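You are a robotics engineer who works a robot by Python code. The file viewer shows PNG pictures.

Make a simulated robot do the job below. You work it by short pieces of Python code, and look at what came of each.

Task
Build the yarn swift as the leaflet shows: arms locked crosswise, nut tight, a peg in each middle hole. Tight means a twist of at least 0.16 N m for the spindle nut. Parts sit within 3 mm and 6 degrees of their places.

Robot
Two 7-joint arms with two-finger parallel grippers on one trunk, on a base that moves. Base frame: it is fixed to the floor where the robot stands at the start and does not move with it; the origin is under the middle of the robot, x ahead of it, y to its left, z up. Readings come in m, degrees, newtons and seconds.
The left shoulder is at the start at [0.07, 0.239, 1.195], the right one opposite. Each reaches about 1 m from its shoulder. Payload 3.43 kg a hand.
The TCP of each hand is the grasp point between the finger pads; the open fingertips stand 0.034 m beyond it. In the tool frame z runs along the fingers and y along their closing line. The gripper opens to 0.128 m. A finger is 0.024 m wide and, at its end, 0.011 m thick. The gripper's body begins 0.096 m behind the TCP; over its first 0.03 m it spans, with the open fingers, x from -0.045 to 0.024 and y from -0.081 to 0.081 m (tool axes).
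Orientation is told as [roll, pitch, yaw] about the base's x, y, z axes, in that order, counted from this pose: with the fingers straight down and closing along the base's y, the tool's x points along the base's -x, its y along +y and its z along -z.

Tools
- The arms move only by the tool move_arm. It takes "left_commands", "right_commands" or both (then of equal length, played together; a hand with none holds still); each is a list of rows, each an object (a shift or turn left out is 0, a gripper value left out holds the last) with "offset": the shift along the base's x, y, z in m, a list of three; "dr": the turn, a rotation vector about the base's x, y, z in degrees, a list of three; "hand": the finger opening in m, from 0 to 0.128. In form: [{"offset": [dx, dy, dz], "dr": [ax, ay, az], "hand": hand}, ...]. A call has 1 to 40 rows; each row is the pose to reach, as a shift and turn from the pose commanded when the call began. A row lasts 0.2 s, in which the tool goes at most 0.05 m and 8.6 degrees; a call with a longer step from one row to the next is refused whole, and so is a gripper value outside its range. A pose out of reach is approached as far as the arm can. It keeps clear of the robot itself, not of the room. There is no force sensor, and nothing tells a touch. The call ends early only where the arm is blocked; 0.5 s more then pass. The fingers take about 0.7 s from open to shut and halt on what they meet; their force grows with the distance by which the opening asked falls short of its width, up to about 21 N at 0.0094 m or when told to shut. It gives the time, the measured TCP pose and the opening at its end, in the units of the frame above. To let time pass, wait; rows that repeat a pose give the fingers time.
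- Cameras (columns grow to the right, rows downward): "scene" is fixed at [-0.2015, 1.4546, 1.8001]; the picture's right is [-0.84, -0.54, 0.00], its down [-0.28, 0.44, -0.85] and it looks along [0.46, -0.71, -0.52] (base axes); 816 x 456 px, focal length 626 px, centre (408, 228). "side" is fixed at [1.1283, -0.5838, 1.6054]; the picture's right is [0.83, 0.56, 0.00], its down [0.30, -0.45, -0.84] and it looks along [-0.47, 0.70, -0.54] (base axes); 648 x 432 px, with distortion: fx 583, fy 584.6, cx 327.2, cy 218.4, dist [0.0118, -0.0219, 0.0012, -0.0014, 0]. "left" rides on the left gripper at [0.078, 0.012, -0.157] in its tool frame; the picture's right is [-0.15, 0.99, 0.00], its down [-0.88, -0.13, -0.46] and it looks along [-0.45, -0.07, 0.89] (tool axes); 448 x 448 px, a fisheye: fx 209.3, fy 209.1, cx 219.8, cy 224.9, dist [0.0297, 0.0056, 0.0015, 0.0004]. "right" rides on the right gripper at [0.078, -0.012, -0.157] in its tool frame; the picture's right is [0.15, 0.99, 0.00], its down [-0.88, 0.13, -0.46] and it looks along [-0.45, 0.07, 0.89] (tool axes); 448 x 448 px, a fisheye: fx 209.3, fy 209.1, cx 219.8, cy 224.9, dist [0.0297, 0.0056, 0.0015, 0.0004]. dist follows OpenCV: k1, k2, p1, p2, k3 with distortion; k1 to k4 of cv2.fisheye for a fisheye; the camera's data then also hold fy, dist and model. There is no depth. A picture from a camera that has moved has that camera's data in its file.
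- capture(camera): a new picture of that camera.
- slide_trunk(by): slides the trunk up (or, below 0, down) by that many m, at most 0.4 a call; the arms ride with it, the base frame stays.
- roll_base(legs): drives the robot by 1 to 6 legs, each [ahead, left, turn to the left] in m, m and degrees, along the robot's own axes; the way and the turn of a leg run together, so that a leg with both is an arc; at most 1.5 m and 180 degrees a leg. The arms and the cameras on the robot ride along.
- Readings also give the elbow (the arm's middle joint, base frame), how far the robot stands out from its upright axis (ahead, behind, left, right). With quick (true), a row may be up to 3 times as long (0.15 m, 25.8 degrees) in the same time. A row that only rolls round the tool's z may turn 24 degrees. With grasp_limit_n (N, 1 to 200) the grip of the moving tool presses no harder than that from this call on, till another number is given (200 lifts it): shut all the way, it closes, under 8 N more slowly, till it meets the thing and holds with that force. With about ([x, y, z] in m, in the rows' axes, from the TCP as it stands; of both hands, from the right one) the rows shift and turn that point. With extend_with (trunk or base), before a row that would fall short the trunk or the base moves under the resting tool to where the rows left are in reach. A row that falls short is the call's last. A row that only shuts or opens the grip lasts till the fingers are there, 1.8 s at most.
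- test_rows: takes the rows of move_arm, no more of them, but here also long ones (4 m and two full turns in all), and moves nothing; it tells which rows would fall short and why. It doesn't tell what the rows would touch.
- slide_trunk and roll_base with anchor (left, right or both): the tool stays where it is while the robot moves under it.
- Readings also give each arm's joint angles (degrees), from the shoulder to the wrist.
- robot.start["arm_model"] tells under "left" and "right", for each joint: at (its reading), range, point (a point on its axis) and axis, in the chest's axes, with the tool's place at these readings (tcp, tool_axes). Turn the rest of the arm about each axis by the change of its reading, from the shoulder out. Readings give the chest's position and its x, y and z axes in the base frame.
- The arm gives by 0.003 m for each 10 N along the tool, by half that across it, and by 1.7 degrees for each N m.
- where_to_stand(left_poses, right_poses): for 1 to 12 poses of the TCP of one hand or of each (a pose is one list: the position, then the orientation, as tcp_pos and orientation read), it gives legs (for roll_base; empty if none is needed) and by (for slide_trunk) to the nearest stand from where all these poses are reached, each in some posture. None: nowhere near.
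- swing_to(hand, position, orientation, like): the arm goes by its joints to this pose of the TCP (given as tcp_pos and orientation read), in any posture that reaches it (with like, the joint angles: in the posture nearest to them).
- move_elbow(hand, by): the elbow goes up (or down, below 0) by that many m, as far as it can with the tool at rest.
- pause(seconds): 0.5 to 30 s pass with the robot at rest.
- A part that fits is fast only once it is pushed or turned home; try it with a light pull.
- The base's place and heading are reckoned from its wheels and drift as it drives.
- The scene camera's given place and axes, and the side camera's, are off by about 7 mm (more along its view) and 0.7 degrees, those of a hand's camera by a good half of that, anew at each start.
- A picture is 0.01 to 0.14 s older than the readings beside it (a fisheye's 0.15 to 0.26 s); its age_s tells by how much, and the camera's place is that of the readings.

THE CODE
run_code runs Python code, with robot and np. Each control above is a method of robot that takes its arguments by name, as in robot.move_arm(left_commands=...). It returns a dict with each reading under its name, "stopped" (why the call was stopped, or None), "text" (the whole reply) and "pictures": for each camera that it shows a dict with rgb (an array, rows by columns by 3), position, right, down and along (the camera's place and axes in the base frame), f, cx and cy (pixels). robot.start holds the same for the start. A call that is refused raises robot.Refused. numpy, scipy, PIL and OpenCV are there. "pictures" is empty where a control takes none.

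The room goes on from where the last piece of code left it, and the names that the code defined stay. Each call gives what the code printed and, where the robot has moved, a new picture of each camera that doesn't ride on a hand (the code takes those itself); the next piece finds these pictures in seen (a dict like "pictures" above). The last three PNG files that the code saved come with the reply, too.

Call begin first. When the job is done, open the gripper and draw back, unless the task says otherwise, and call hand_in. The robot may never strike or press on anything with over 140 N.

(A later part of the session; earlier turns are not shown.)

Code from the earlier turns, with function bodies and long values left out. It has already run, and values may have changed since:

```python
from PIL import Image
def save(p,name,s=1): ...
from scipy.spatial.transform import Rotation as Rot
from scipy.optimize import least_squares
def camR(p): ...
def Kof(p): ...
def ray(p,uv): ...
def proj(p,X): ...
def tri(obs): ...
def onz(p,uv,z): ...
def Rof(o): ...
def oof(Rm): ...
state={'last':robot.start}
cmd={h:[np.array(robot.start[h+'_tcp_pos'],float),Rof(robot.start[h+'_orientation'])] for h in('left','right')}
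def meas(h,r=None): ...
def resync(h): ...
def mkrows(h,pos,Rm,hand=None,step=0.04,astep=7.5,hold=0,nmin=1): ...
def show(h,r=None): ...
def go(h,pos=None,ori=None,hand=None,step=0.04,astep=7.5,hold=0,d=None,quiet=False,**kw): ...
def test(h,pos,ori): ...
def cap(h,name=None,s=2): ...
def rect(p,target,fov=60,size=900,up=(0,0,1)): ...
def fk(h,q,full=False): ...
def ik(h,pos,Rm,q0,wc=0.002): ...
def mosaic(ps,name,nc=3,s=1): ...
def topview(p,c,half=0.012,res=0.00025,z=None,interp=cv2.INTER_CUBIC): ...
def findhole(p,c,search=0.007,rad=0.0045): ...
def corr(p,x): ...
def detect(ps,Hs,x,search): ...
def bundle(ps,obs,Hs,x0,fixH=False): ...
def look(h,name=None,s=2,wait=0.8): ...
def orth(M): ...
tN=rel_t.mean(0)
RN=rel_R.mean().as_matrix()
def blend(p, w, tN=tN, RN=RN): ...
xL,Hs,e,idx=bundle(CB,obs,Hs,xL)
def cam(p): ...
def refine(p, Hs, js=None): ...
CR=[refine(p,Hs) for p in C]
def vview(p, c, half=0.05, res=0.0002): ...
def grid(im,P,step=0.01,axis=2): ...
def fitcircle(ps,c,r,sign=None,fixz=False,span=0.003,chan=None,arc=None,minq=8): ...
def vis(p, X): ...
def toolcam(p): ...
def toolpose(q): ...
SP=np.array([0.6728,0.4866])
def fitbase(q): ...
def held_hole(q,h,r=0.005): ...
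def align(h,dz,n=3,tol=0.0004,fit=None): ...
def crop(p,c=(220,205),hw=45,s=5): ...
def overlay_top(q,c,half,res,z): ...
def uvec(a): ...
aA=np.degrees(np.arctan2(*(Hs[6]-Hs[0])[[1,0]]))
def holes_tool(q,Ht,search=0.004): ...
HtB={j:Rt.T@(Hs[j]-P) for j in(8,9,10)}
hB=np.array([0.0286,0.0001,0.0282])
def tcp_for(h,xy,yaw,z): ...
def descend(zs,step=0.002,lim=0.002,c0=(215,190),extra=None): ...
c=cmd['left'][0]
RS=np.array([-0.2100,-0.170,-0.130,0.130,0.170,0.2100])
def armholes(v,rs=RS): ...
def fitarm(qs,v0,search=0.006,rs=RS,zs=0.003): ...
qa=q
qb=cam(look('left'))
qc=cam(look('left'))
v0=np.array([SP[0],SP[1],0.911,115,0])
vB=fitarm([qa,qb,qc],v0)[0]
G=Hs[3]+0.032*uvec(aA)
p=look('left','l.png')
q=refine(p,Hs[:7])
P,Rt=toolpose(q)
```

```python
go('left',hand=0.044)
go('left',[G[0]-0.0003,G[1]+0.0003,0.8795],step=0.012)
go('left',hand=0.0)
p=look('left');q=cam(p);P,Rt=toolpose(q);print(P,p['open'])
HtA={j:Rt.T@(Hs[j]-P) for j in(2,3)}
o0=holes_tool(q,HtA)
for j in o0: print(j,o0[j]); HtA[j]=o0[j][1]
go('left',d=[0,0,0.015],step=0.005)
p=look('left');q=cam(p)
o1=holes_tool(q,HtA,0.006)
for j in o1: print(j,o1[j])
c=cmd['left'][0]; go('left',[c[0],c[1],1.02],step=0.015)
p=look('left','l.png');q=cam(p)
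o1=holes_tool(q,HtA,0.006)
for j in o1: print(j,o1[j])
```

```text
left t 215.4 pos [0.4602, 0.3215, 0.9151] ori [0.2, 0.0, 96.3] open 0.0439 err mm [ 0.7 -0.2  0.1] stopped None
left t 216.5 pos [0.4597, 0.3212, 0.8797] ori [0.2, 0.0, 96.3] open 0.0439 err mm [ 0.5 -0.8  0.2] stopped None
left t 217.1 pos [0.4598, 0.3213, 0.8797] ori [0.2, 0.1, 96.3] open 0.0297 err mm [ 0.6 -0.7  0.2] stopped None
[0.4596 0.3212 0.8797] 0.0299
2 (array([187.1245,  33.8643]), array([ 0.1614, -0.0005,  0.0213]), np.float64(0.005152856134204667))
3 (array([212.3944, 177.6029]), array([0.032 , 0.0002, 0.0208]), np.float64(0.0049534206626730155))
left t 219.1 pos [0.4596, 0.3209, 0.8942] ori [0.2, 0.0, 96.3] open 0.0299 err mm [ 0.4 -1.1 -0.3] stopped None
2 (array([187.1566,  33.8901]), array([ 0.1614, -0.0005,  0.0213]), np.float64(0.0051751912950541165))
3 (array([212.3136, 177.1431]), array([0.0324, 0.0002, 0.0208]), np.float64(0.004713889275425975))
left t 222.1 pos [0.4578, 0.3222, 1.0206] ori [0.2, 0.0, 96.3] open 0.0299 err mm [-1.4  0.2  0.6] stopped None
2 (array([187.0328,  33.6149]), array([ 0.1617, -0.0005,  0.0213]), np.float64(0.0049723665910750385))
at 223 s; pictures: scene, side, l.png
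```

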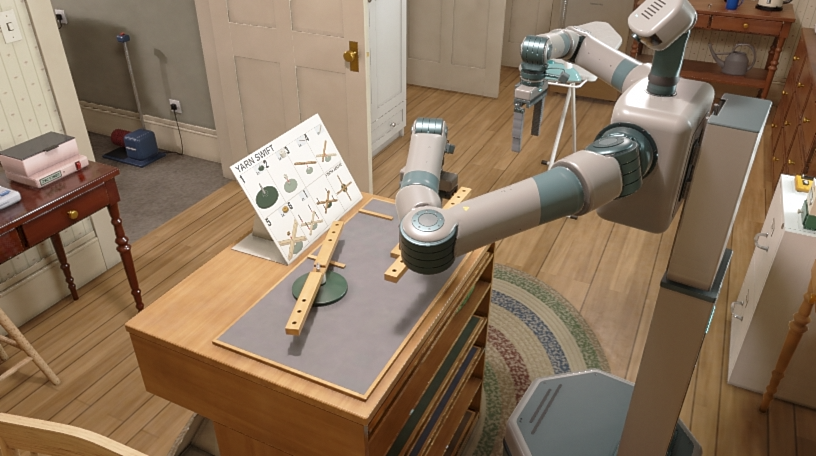

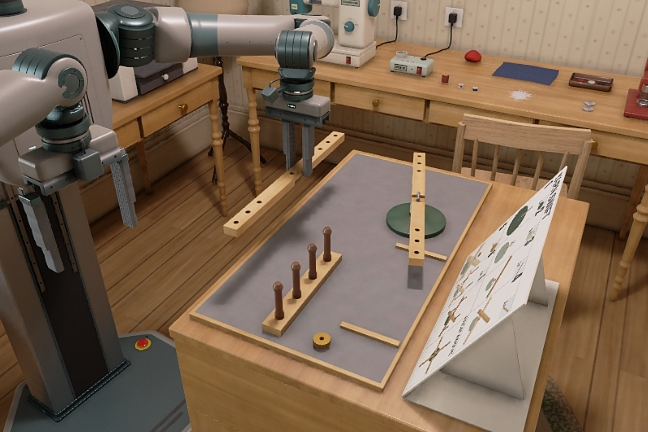

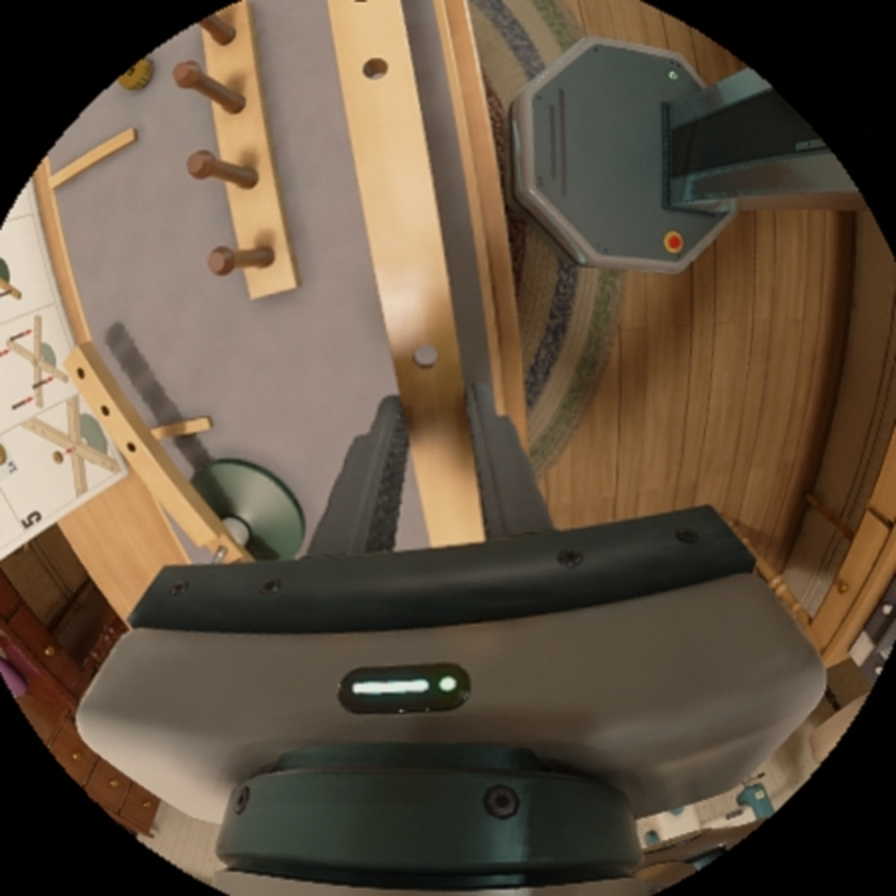

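```python
hA=np.array([0.0320,0.0002,0.0208])
yA=vB[3]-90-0.3
T=tcp_for(hA,SP,yA,1.02); test('left',T,[0,0,yA])
go('left',T,[0,0,yA],step=0.02,astep=4)
go('left',tcp_for(hA,SP,yA,0.968),step=0.012)
p=look('left','l.png');q=cam(p);P,Rt=toolpose(q);print(p['q'],P+Rt@hA,oof(Rt))
o1=holes_tool(q,HtA,0.006)
for j in o1: print(j,o1[j])
print(fitbase(q)); print(fitarm([q],vB))
```

```text
every row is in reach
left t 226.9 pos [0.7014, 0.5013, 1.0199] ori [-0.1, -0.1, 24.8] open 0.0299 err mm [-0.5  1.4 -0.1] stopped None
left t 228.3 pos [0.7011, 0.5003, 0.9681] ori [-0.1, -0.2, 24.9] open 0.0299 err mm [-0.8  0.4  0.1] stopped None
[76.7, 50.4, -70.1, 66.4, 78.2, -94.8, 38.9] [0.6721 0.4866 0.9472] [-0.0768 -0.126  24.9183]
2 (array([187.1518,  33.796 ]), array([ 0.1615, -0.0004,  0.0213]), np.float64(0.005072085640065644))
3 (array([212.1534, 179.0954]), array([ 0.0307, -0.0002,  0.0208]), np.float64(0.004825874849369525))
(array([0.6729, 0.4859, 0.852 , 0.0701]), np.float64(0.3149462741686704), 21)
(array([  0.6733,   0.4864,   0.9097, 115.161 ,  -0.0002]), [0, 1, 2, 3, 4, 5], np.float64(0.01))
at 229 s; pictures: scene, side, l.png
```

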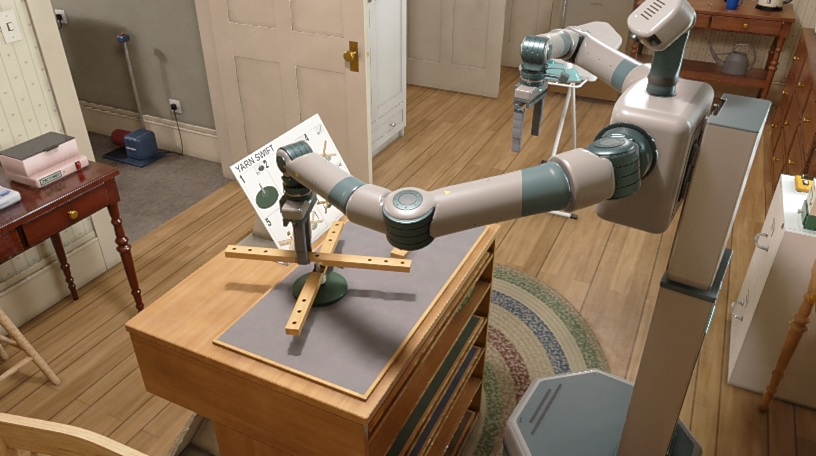

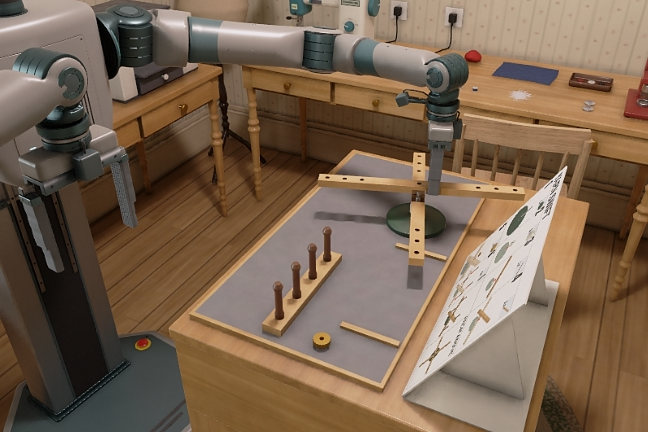

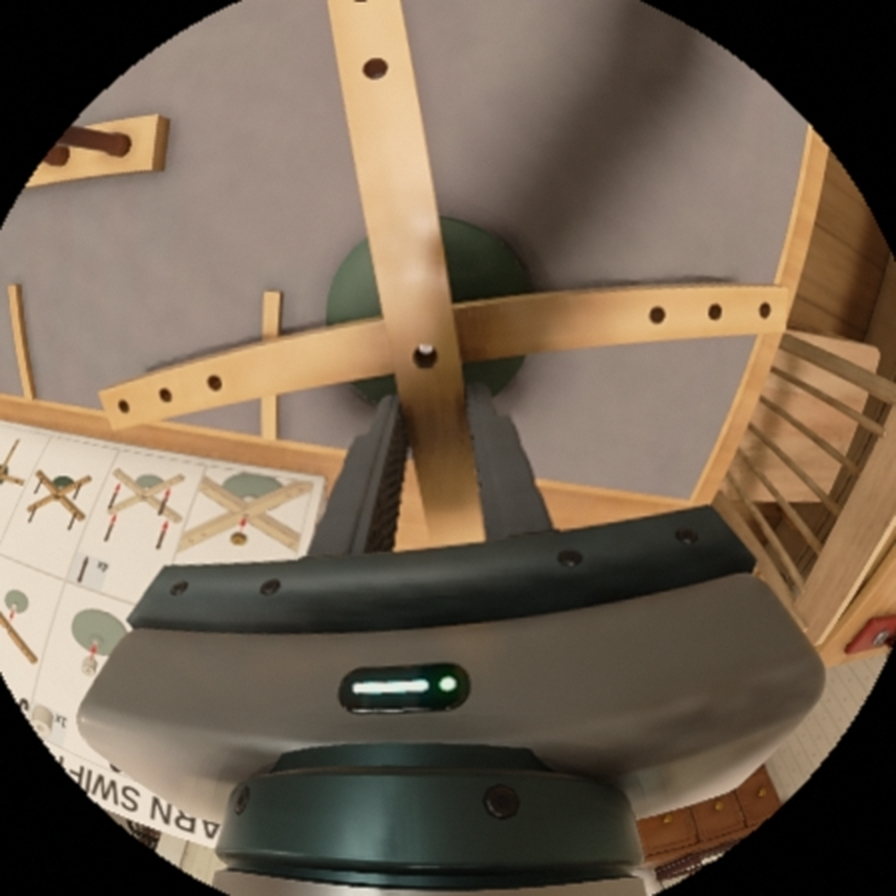

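```python
def fitB(q):
    v,js,er=fitarm([q],vB); return v,er,len(js)
go('left',d=[0.001,-0.0003,-0.008],step=0.004)
q,d=align(hA,0.008,fit=fitB)
def ex(q):
    P,Rt=toolpose(q); v=fitarm([q],vB)[0]; o=holes_tool(q,{2:HtA[2]})
    return 'B',v,'dA mm',((P+Rt@hA)-v[:3])*1000,o[2][0] if 2 in o else None
q=descend([0.951,0.945,0.939,0.935],step=0.0015,extra=ex)
```

```text
left t 230.0 pos [0.7033, 0.5001, 0.9594] ori [-0.1, -0.2, 24.9] open 0.0299 err mm [ 0.4  0.5 -0.6] stopped None
target [  0.6728   0.4874   0.9095 115.1661   0.0552] 0.01 6 held [0.6736 0.4866 0.9308] d mm [-0.8433  0.8001]
target [  0.6728   0.4868   0.9093 115.1323   0.0883] 0.02 6 held [0.6727 0.4868 0.9305] d mm [0.1467 0.0166]
cmd z 0.951 pose [0.7017 0.4999 0.9506] z lag mm -0.6 ori [-0.1, -0.2, 24.9] ('B', array([  0.673 ,   0.487 ,   0.9099, 115.1187,   0.018 ]), 'dA mm', array([-0.3268, -0.4081, 19.8581]), array([187.1871,  33.8302]))
cmd z 0.945 pose [0.7017 0.5008 0.9449] z lag mm -0.1 ori [-0.1, -0.2, 24.9] ('B', array([  0.6726,   0.4875,   0.9096, 115.1502,   0.0282]), 'dA mm', array([-0.0017, -0.0302, 14.4024]), array([187.2085,  33.8225]))
cmd z 0.939 pose [0.7018 0.5004 0.939 ] z lag mm 0.0 ori [-0.1, 0.1, 24.8] ('B', array([  0.6727,   0.4876,   0.9093, 115.1598,   0.032 ]), 'dA mm', array([-0.0929, -0.3992,  8.9708]), array([187.2434,  33.8104]))
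cmd z 0.935 pose [0.7019 0.4999 0.9351] z lag mm 0.1 ori [-0.1, 0.0, 24.8] ('B', array([  0.6734,   0.4869,   0.9091, 115.0711,  -0.0277]), 'dA mm', array([-0.6014, -0.3542,  5.1083]), array([187.2515,  33.8127]))
at 241 s; pictures: scene, side, m.png
```

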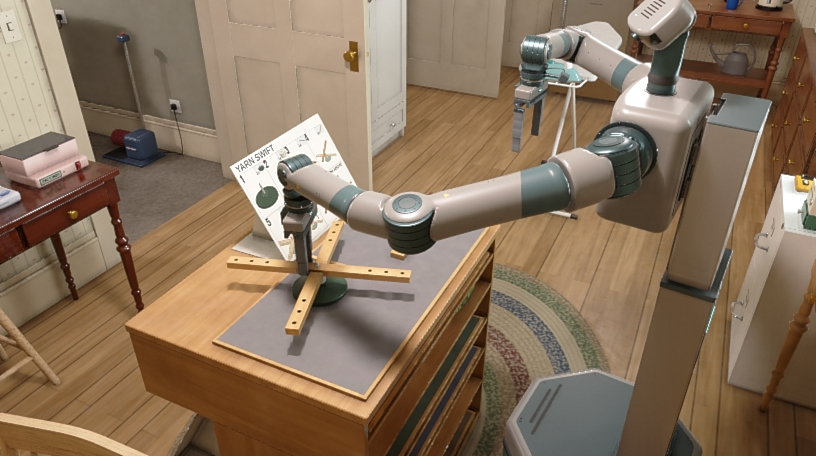

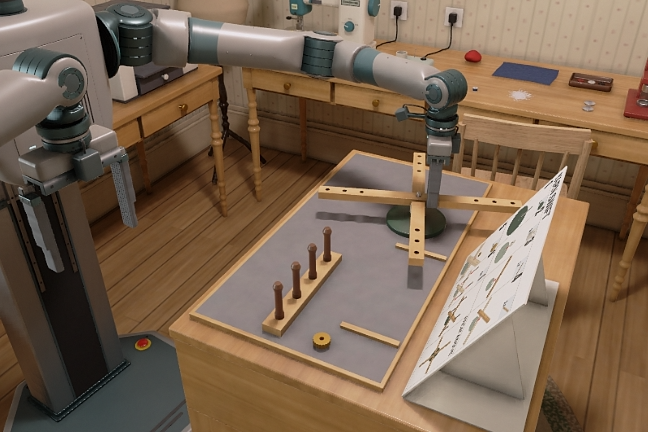

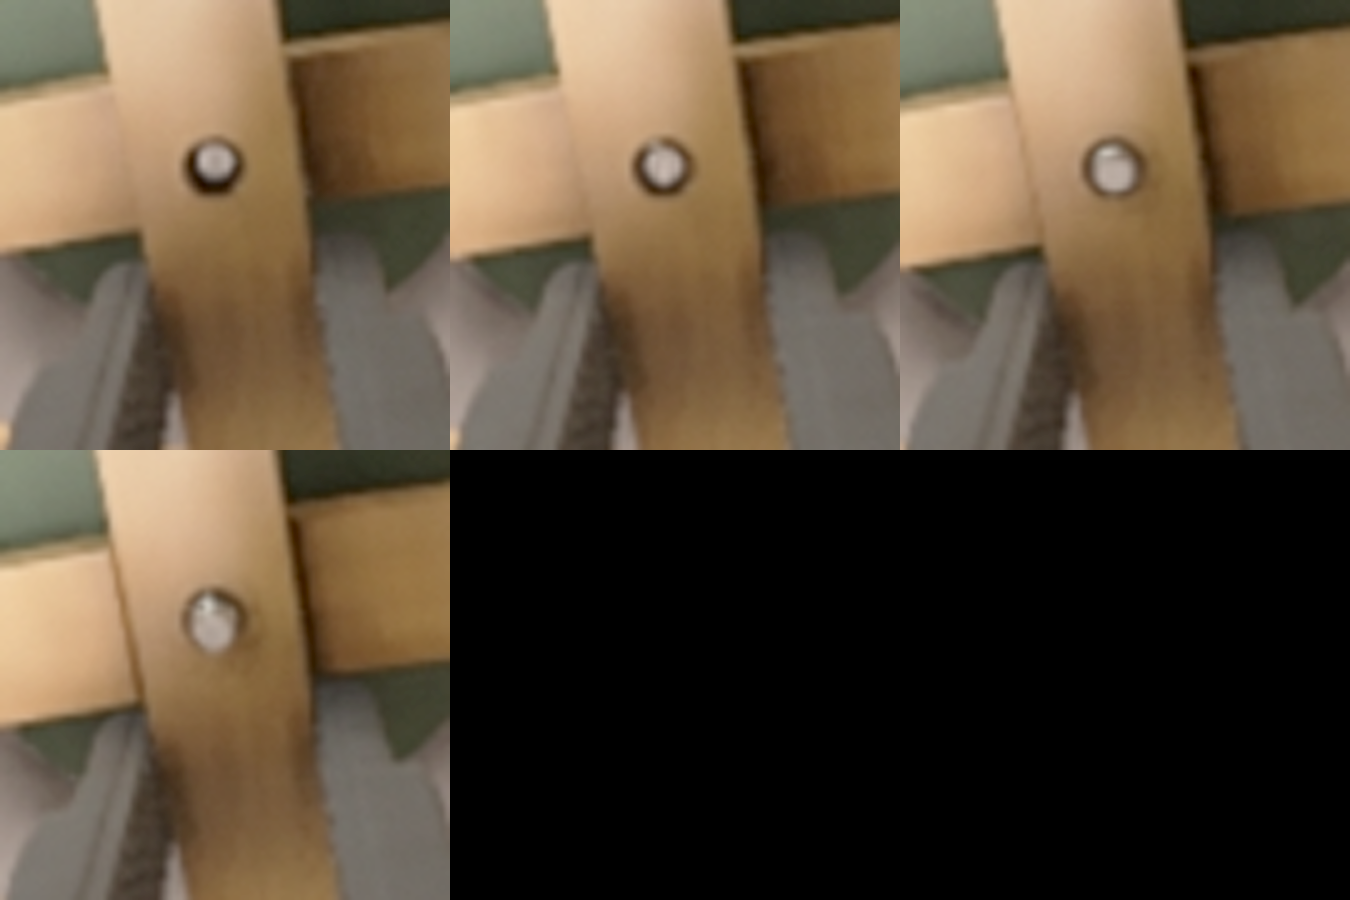

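```python
q=descend([0.932,0.930,0.928,0.9265],step=0.001,extra=ex,lim=0.0028)
```

```text
cmd z 0.932 pose [0.7016 0.5005 0.9328] z lag mm 1.2 ori [-0.1, 0.2, 24.8] ('B', array([  0.6728,   0.4873,   0.9095, 115.0403,  -0.006 ]), 'dA mm', array([-0.2974, -0.1029,  2.5321]), array([187.2602,  33.8085]))
cmd z 0.93 pose [0.701  0.501  0.9301] z lag mm 0.1 ori [-0.1, 0.1, 24.9] ('B', array([  0.6725,   0.4874,   0.9093, 115.0922,  -0.0664]), 'dA mm', array([-0.5857,  0.2872, -0.028 ]), array([187.2674,  33.8169]))
cmd z 0.928 pose [0.7013 0.5005 0.9295] z lag mm 2.2 ori [0.0, 0.2, 24.9] ('B', array([  0.6728,   0.487 ,   0.9088, 115.1353,  -0.1264]), 'dA mm', array([-0.5954,  0.2312, -0.0884]), array([187.2905,  33.8143]))
cmd z 0.9265 pose [0.7013 0.5004 0.9289] z lag mm 3.6 ori [-0.1, 0.1, 24.9] ('B', array([  0.6728,   0.487 ,   0.9083, 115.0811,  -0.126 ]), 'dA mm', array([-0.6012,  0.1264, -0.2094]), array([187.4431,  33.5042]))
resisted
at 247 s; pictures: scene, side, m.png
```

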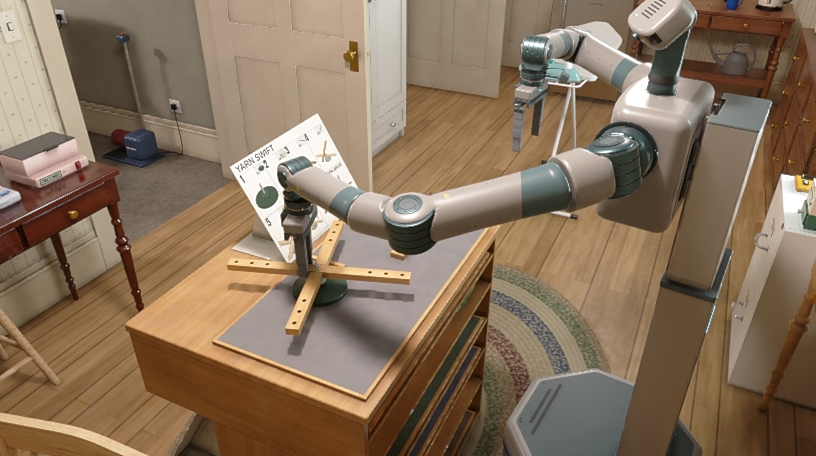

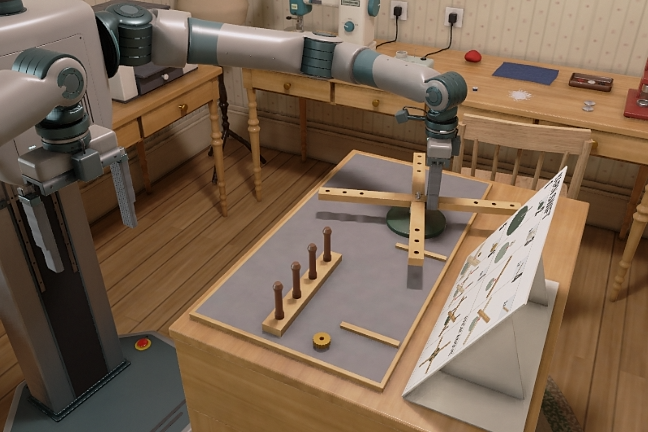

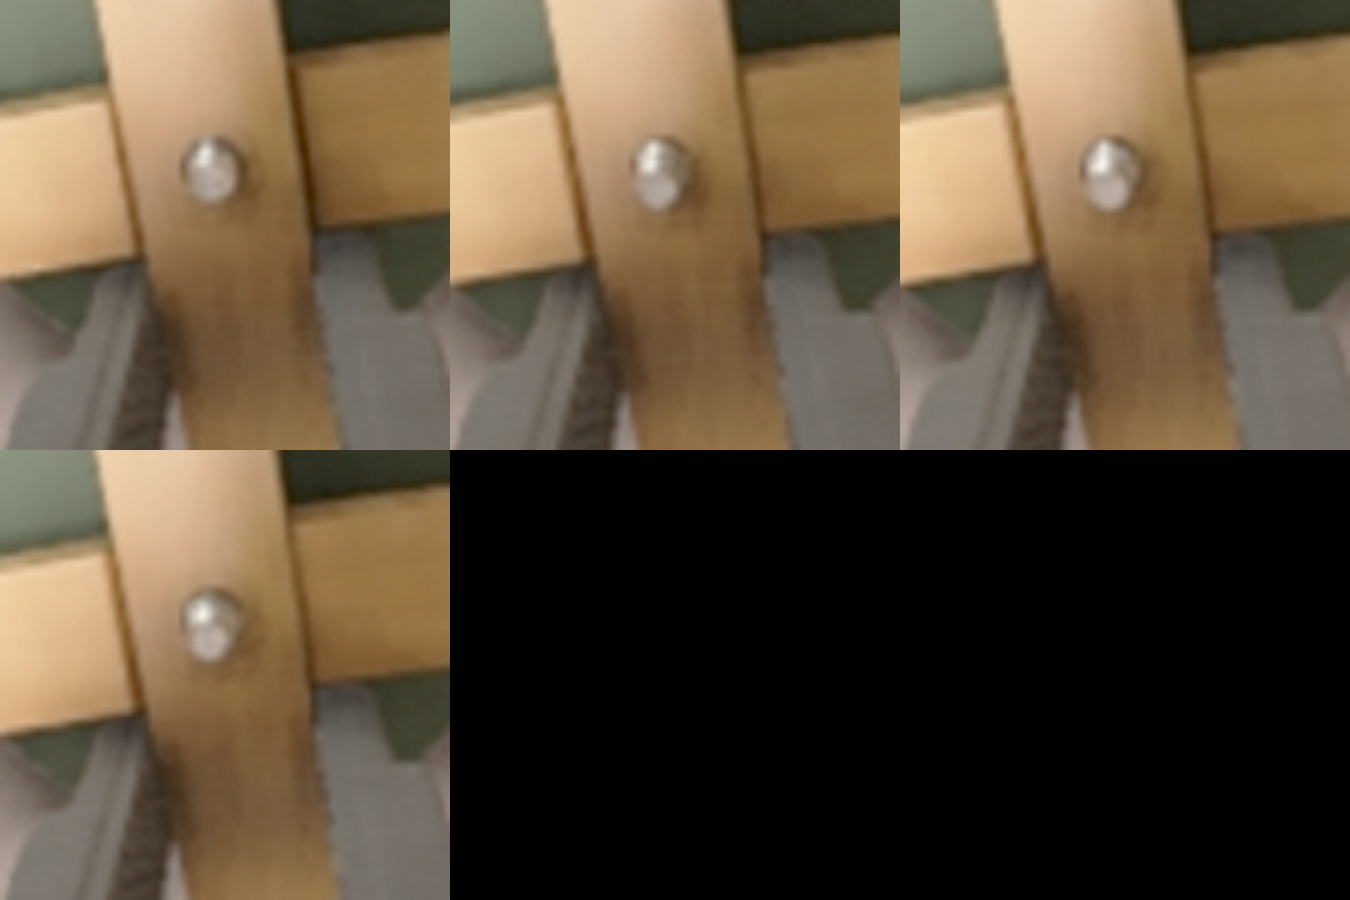

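```python
c=cmd['left'][0]; go('left',[c[0],c[1],0.930])
go('left',hand=0.036); go('left',hand=0.06)
go('left',[c[0],c[1],1.04],step=0.015)
go('left',[0.68,0.49,1.04],[0,0,-20])
qa=cam(look('left','l.png'))
vA=vB.copy(); vA[3]-=90
print(fitarm([qa],vB)); print(fitarm([qa],vA))
NUT=np.array([0.7066,0.0402,0.8545])
go('left',[NUT[0],NUT[1],1.04],[0,0,-83.5],hand=0.05)
go('left',[NUT[0],NUT[1],0.92],step=0.02)
p=look('left','l2.png');q=cam(p);P,Rt=toolpose(q);print(P,p['q'])
qn1=q
print(fitcircle([q],NUT,0.004,sign=1,span=0.002,fixz=True))
print(fitcircle([q,CR[16],CR[18],CR[19]],NUT,0.004,sign=1,span=0.002))
Image.fromarray(topview(q,NUT,0.03,0.0001)[0]).save('m.png')
```

```text
left t 247.6 pos [0.7013, 0.5007, 0.9298] ori [-0.1, 0.2, 24.9] open 0.0299 err mm [-0.8  0.3 -0.2] stopped None
left t 248.4 pos [0.7017, 0.5008, 0.9295] ori [-0.1, 0.3, 24.9] open 0.0361 err mm [-0.4  0.4 -0.5] stopped None
left t 249.0 pos [0.702, 0.5012, 0.9307] ori [-0.1, 0.2, 24.8] open 0.0595 err mm [-0.1  0.8  0.7] stopped None
left t 251.3 pos [0.7023, 0.499, 1.0411] ori [-0.1, 0.2, 24.8] open 0.0595 err mm [ 0.2 -1.4  1.1] stopped None
left t 252.9 pos [0.6802, 0.4902, 1.0406] ori [-0.1, 0.0, -20.2] open 0.0595 err mm [0.2 0.2 0.6] stopped None
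(array([  0.6727,   0.4862,   0.9096, 115.0252,   0.2   ]), [3, 4, 5], np.float64(0.01))
(array([ 0.6726,  0.4863,  0.9099, 25.0157,  0.0708]), [0, 1, 2, 5], np.float64(0.03))
left t 257.4 pos [0.706, 0.0381, 1.041] ori [-0.2, 0.0, -83.4] open 0.0499 err mm [-0.6 -2.1  1. ] stopped None
left t 259.1 pos [0.7044, 0.0389, 0.9187] ori [-0.3, 0.0, -83.4] open 0.0499 err mm [-2.2 -1.3 -1.3] stopped None
[0.7059 0.0396 0.9191] [78.4, 12.7, -80.7, 69.9, 77.1, -92.2, -27.4]
(array([0.7066, 0.0398, 0.8545, 0.0039]), np.float64(0.1894421494261771), 48)
(array([0.7066, 0.0402, 0.8551, 0.0038]), np.float64(0.24855949127795385), 192)
at 260 s; pictures: scene, side, l.png, l2.png, m.png
```

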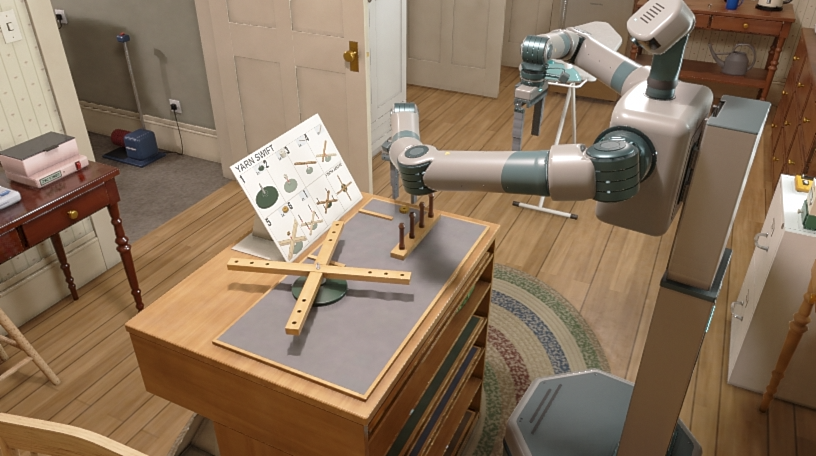

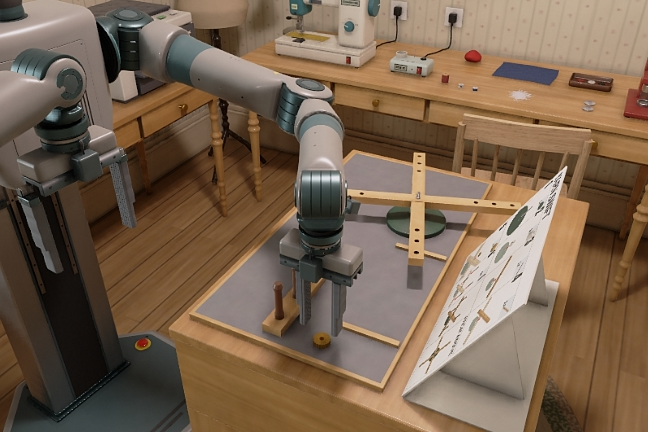

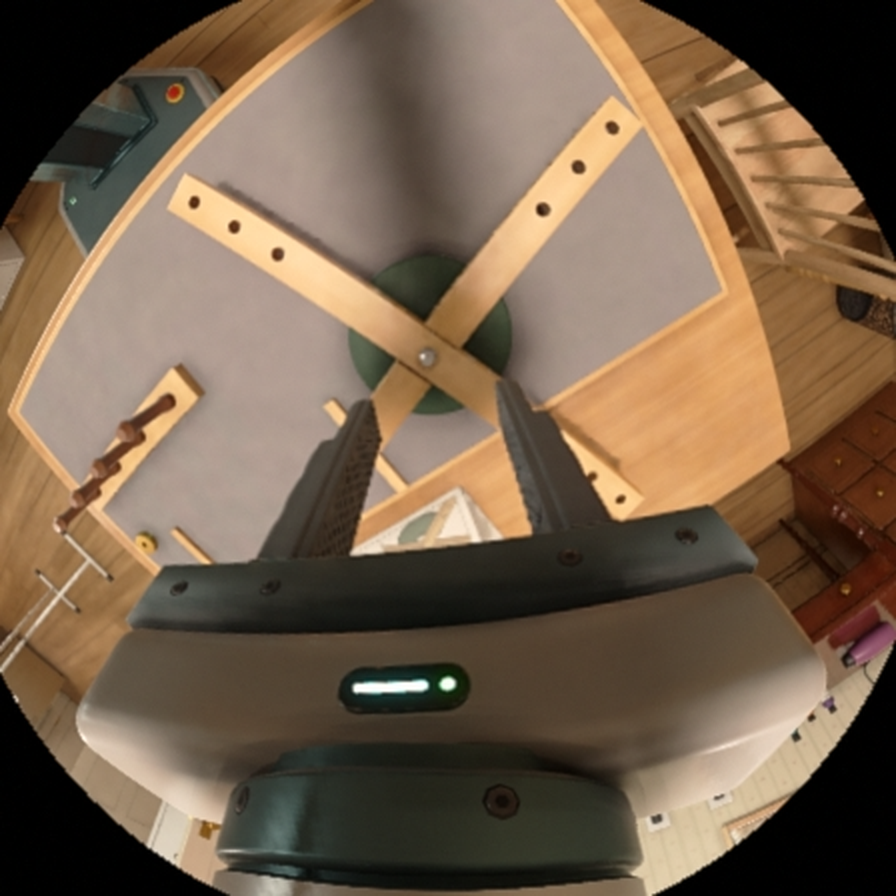

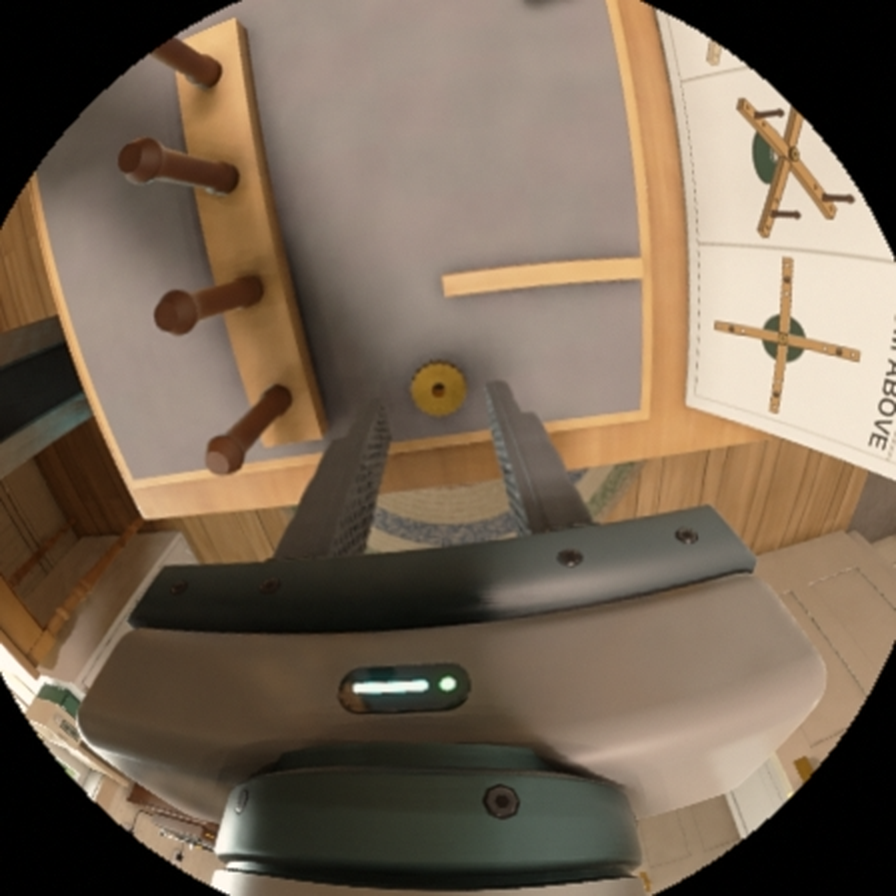

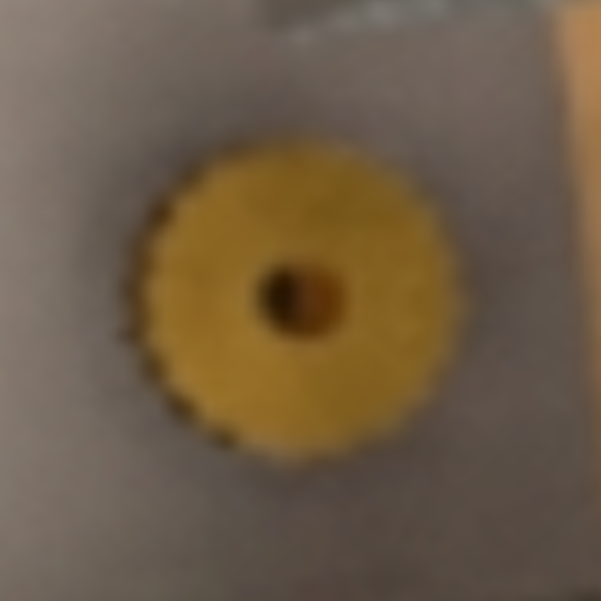

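```python
NUT=np.array([0.7066,0.0401,0.855])
go('left',[NUT[0]+0.0005,NUT[1]+0.0003,0.8805],step=0.012)
p=look('left');q=cam(p);P,Rt=toolpose(q)
v=fitcircle([q],NUT,0.004,sign=1,span=0.002,fixz=True,minq=3)[0];print(P,v,Rt.T@(v[:3]-P))
d=v[:2]-P[:2]
if np.linalg.norm(d)>0.0004: go('left',d=[d[0],d[1],0])
go('left',hand=0.0)
p=look('left');q=cam(p);P,Rt=toolpose(q)
v=fitcircle([q],NUT,0.004,sign=1,span=0.002,fixz=True,minq=3)[0];hN=Rt.T@(v[:3]-P);print(P,v,hN,p['open'])
ims=[crop(q)]
c=cmd['left'][0]; go('left',[c[0],c[1],1.03],step=0.02)
p=look('left');q=cam(p);print(held_hole(q,hN,0.004));ims.append(crop(q)); mosaic(ims,'m.png',2)
```

```text
left t 261.2 pos [0.7059, 0.0419, 0.8811] ori [-0.2, 0.0, -83.4] open 0.0499 err mm [-1.2  1.5  0.6] stopped None
[0.7058 0.0402 0.8806] [0.707  0.0399 0.855  0.004 ] [-0.0004  0.0012  0.0256]
left t 262.5 pos [0.7064, 0.0415, 0.8808] ori [-0.2, 0.0, -83.4] open 0.0499 err mm [-1.9  1.4  0.3] stopped None
left t 263.6 pos [0.7067, 0.0402, 0.88] ori [-0.3, 0.1, -83.4] open 0.03 err mm [-1.6  0.1 -0.5] stopped None
[0.7072 0.0399 0.8797] [0.7072 0.0393 0.855  0.0041] [-0.0005  0.0001  0.0247] 0.03
left t 266.5 pos [0.7085, 0.039, 1.0314] ori [-0.3, 0.1, -83.4] open 0.03 err mm [ 0.2 -1.1  1.4] stopped None
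(array([-0.0012,  0.0001,  0.0247]), np.float64(0.0036906813656953715), np.float64(0.2506403607265475), 48)
at 267 s; pictures: scene, side, m.png
```

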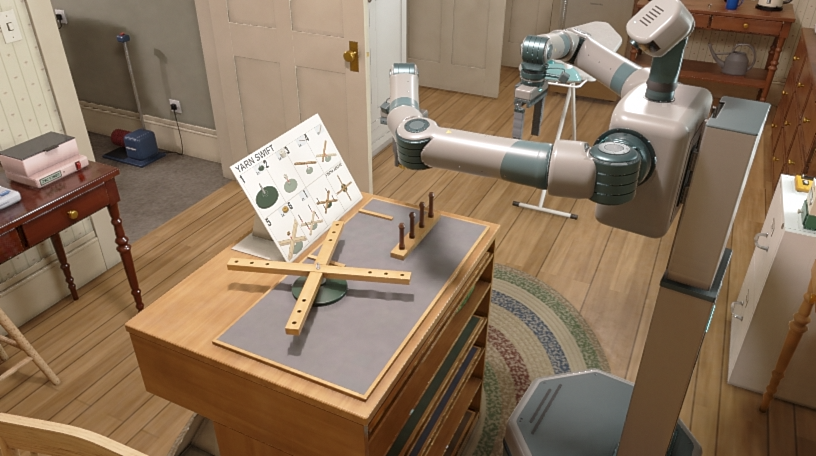

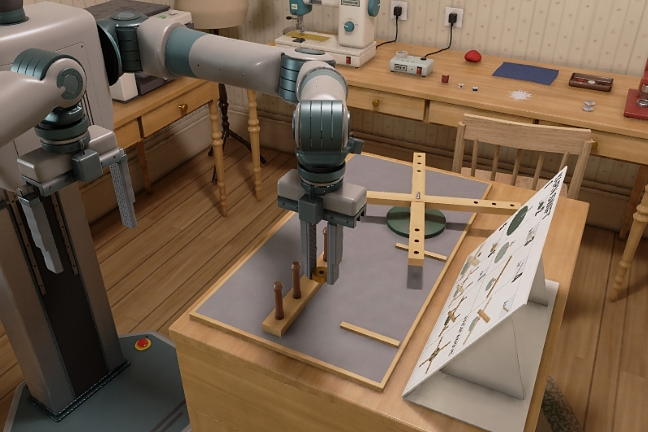

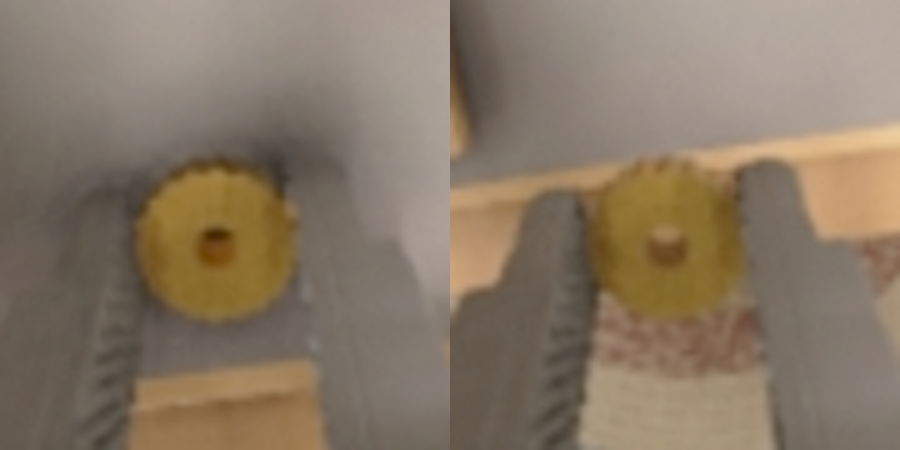

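```python
hN=np.array([-0.0006,0.0001,0.025])
def crossholes(v):
    return np.vstack([armholes([v[0],v[1],v[2],v[3],v[4]]),armholes([v[0],v[1],v[2],v[3]+90,v[5]])])
def fitcross(qs,v0,search=0.007,skip=(),zs=0.001):
    v0=np.array(v0,float); v=v0.copy()
    for s in(search,0.003):
        X=crossholes(v); ob=[]
        for q in qs:
            for j,x in enumerate(X):
                d=x-q['position']
                if j in skip or -d[2]/np.linalg.norm(d)<0.55: continue
                u=proj(q,x)[0]
                if u[1]>270-(u[0]-220)*0.1 and 55<u[0]<385: continue
                f=findhole(q,x,s)
                if f and 0.0040<f[1]<0.0058: ob.append((q,j,f[0]))
        if len(ob)<2: return v,9,[]
        def res(w):
            X=crossholes(w)
            return np.r_[np.concatenate([proj(q,X[j])[0]-uv for q,j,uv in ob])/0.2,(w[:2]-v0[:2])/0.003,(w[2]-v0[2])/zs,(w[4:6]-v0[4:6])/0.3]
        r=least_squares(res,v,loss='soft_l1',x_scale=[1e-3,1e-3,1e-3,0.2,0.2,0.2]); v=r.x
    return v,np.round(np.median(np.abs(r.fun[:-5]))*0.2,2),[j for _,j,_ in ob]
vX=np.array([0.6727,0.4866,0.9096,25.03,0,0])
go('left',[SP[0],SP[1],1.03],[0,0,30])
go('left',tcp_for(hN,SP,145,1.0),[0,0,145])
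go('left',tcp_for(hN,SP,145,0.968),step=0.01)
def fitX(q): return fitcross([q],vX)
q,d=align(hN,0.0125,fit=fitX); print(q['q'],fitbase(q)); save(q,'l.png',2)
```

```text
left t 271.7 pos [0.6721, 0.4874, 1.0295] ori [0.2, 0.1, 29.7] open 0.0298 err mm [-0.7  0.8 -0.5] stopped None
left t 275.4 pos [0.6746, 0.4853, 0.9989] ori [0.0, -0.1, 145.0] open 0.0298 err mm [ 1.3 -1.  -1.1] stopped None
left t 276.6 pos [0.6734, 0.4856, 0.9666] ori [0.0, -0.1, 144.9] open 0.0298 err mm [ 0.1 -0.7 -1.4] stopped None
target [ 0.6727  0.4872  0.9097 25.0174 -0.0097 -0.1376] 0.05 [1, 2, 3, 4, 5, 6, 7, 8] held [0.6728 0.4856 0.9296] d mm [-0.0849  1.5912]
target [ 0.672   0.4875  0.9098 25.0094  0.0112 -0.0946] 0.04 [1, 2, 3, 4, 5, 6, 7, 8] held [0.6719 0.4871 0.9302] d mm [0.1389 0.3756]
target [ 0.6728  0.4868  0.9094 25.002   0.0177 -0.1171] 0.04 [1, 2, 3, 4, 5, 6, 7, 8] held [0.6728 0.4877 0.9303] d mm [-0.0391 -0.877 ]
[73.4, 53.3, -65.5, 75.3, 77.4, -97.9, 163.9] (array([0.6733, 0.4867, 0.852 , 0.0696]), np.float64(0.29687022309447114), 24)
at 280 s; pictures: scene, side, l.png
```

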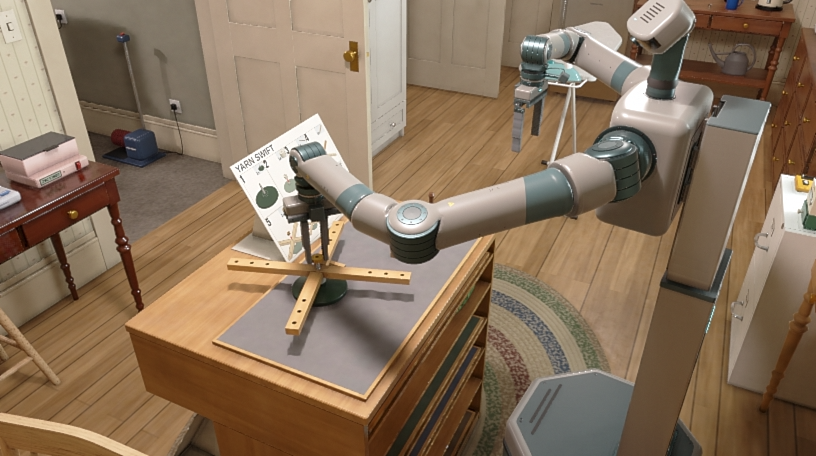

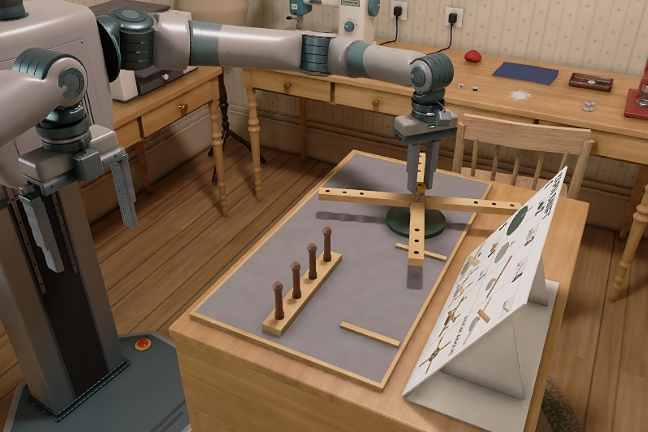

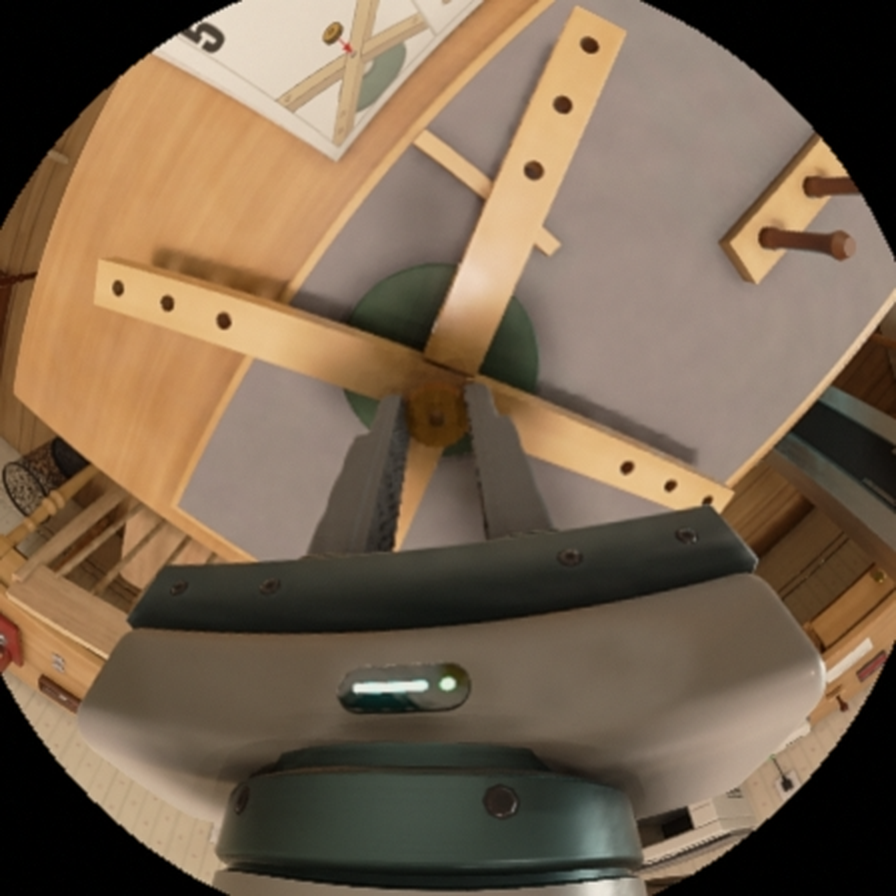

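```python
def relN(q):
    global vX
    P,Rt=toolpose(q); v,er,js=fitcross([q],vX,zs=0.005); X=P+Rt@hN
    return 'nut top rel cross mm',np.round((X-v[:3])*1000,2),'cross yaw',round(v[3],2),'tilt',np.round(v[4:],2),len(js),'tool yaw',round(oof(Rt)[2],1)
go('left',d=[0,-0.0006,0],quiet=True)
q=descend([0.965,0.962,0.960,0.958,0.956,0.954],step=0.001,extra=relN,c0=(218,205),lim=0.0022)
```

```text
cmd z 0.965 pose [0.6735 0.4877 0.9653] z lag mm 0.4 ori [0.0, -0.1, 144.9] ('nut top rel cross mm', array([ 0.16,  1.33, 30.43]), 'cross yaw', np.float64(24.99), 'tilt', array([-0. , -0.1]), 8, 'tool yaw', np.float64(144.9))
cmd z 0.962 pose [0.6729 0.4866 0.9613] z lag mm -1.1 ori [0.0, -0.1, 144.9] ('nut top rel cross mm', array([-0.31, -0.03, 26.99]), 'cross yaw', np.float64(25.02), 'tilt', array([ 0.01, -0.07]), 8, 'tool yaw', np.float64(145.0))
cmd z 0.96 pose [0.6732 0.4875 0.9602] z lag mm 0.4 ori [0.0, -0.1, 144.9] ('nut top rel cross mm', array([-0.07,  0.86, 25.67]), 'cross yaw', np.float64(25.02), 'tilt', array([ 0.04, -0.06]), 8, 'tool yaw', np.float64(144.9))
cmd z 0.958 pose [0.6728 0.4872 0.958 ] z lag mm 0.0 ori [0.0, -0.1, 144.9] ('nut top rel cross mm', array([-0.4 ,  0.63, 23.59]), 'cross yaw', np.float64(24.99), 'tilt', array([ 0.05, -0.08]), 8, 'tool yaw', np.float64(144.9))
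cmd z 0.956 pose [0.6726 0.4872 0.9558] z lag mm -0.3 ori [0.1, -0.1, 144.9] ('nut top rel cross mm', array([-0.45,  0.22, 21.19]), 'cross yaw', np.float64(25.04), 'tilt', array([ 0.04, -0.11]), 8, 'tool yaw', np.float64(144.9))
cmd z 0.954 pose [0.6725 0.4872 0.9551] z lag mm 1.7 ori [0.1, 0.0, 144.9] ('nut top rel cross mm', array([-0.43,  0.25, 21.19]), 'cross yaw', np.float64(25.01), 'tilt', array([ 0.03, -0.07]), 8, 'tool yaw', np.float64(144.9))
at 291 s; pictures: scene, side, m.png
```

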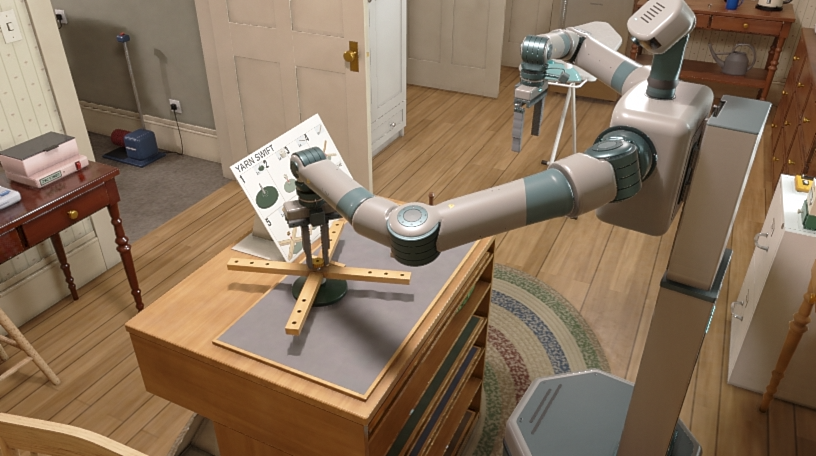

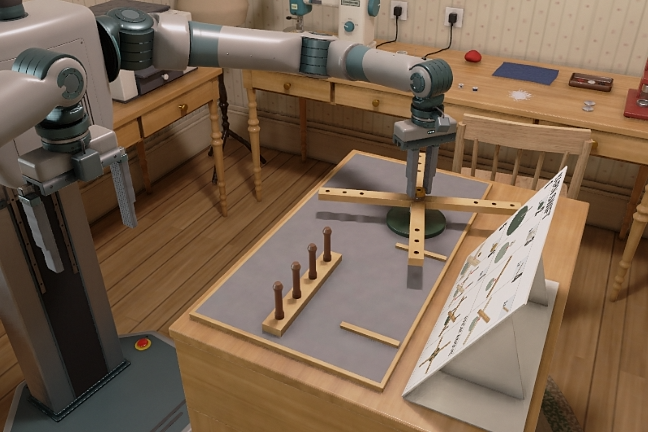

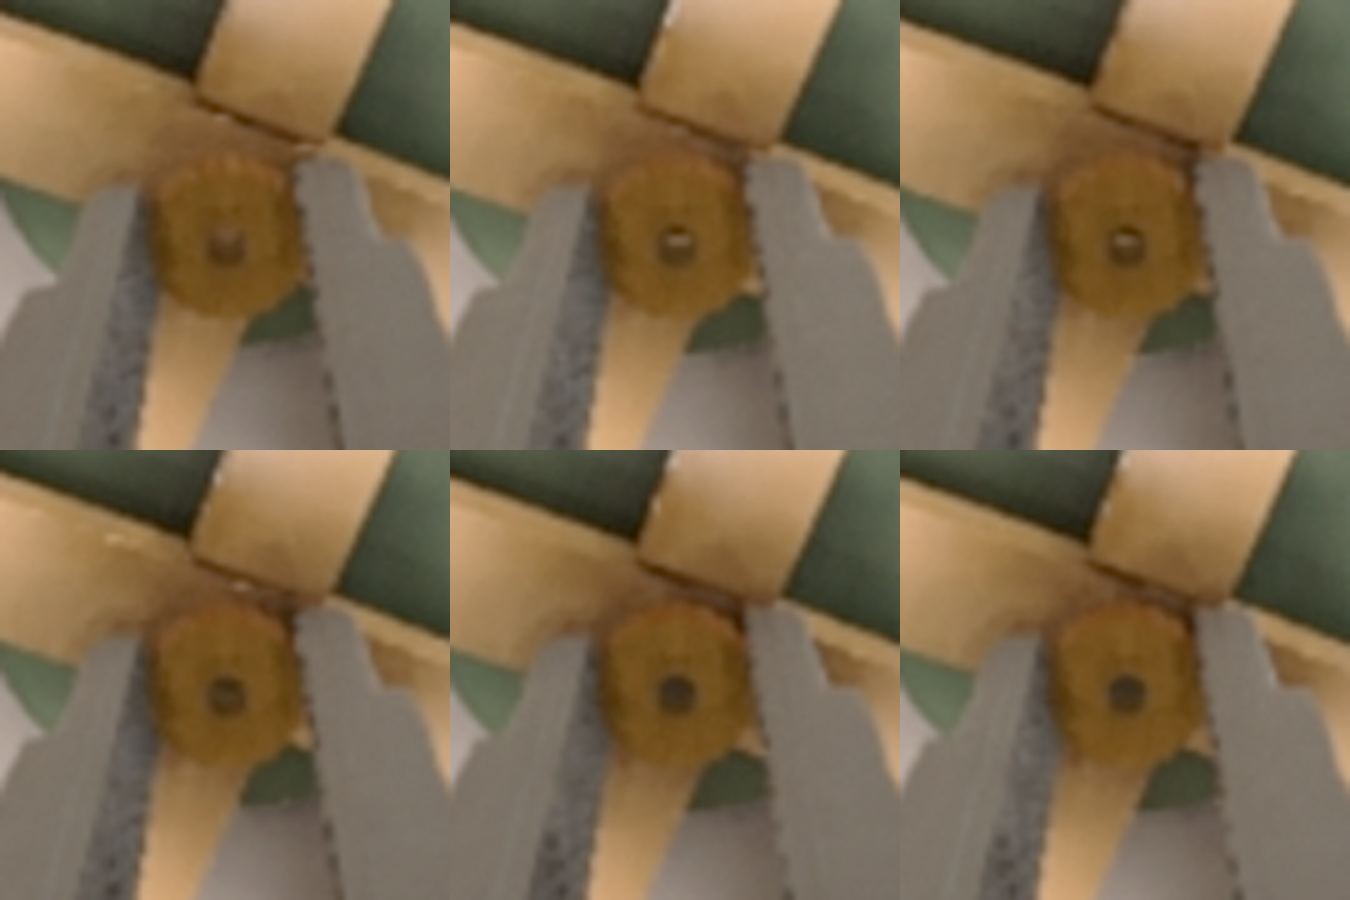

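```python
yawN=145.0
def screw(dyaw,dz=0,astep=8.0,h=None):
    global yawN
    h=hN if h is None else h
    p0,Rc=cmd['left']; ctr=p0+Rc@np.array([h[0],h[1],0])
    n=int(np.ceil(abs(dyaw)/astep)); rows=[]
    for i in range(1,n+1):
        Rz=Rot.from_euler('z',dyaw*i/n,degrees=True).as_matrix()
        pp=ctr+Rz@(p0-ctr)+[0,0,dz*i/n]
        rows.append({'offset':(pp-p0).tolist(),'dr':[0,0,dyaw*i/n]})
    r=robot.move_arm(left_commands=rows); state['last']=r
    cmd['left']=[pp,Rz@Rc]; yawN+=dyaw
    if r['stopped']: print(r['text']); resync('left')
    return r
ims=[]
for k in range(3):
    screw(-80,0)
    p=look('left');q=cam(p);ims.append(crop(q,(218,205)));print(yawN,cmd['left'][0][2],p['tcp'],relN(q),p['q'][6],p['open'])
mosaic(ims,'m.png',3)
```

```text
65.0 0.954 [0.6725 0.4878 0.9551] ('nut top rel cross mm', array([ 0.2 ,  0.13, 20.94]), 'cross yaw', np.float64(24.94), 'tilt', array([ 0.  , -0.16]), 7, 'tool yaw', np.float64(64.9)) 84.1 0.0294
-15.0 0.954 [0.6712 0.4873 0.9546] ('nut top rel cross mm', array([-1.37,  0.36, 20.34]), 'cross yaw', np.float64(24.98), 'tilt', array([0.1 , 0.06]), 6, 'tool yaw', np.float64(-15.0)) 4.2 0.0282
-95.0 0.954 [0.6728 0.4886 0.9549] ('nut top rel cross mm', array([ 0.36,  1.48, 19.86]), 'cross yaw', np.float64(24.97), 'tilt', array([ 0.11, -0.37]), 8, 'tool yaw', np.float64(-95.0)) -75.6 0.0282
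at 301 s; pictures: scene, side, m.png
```

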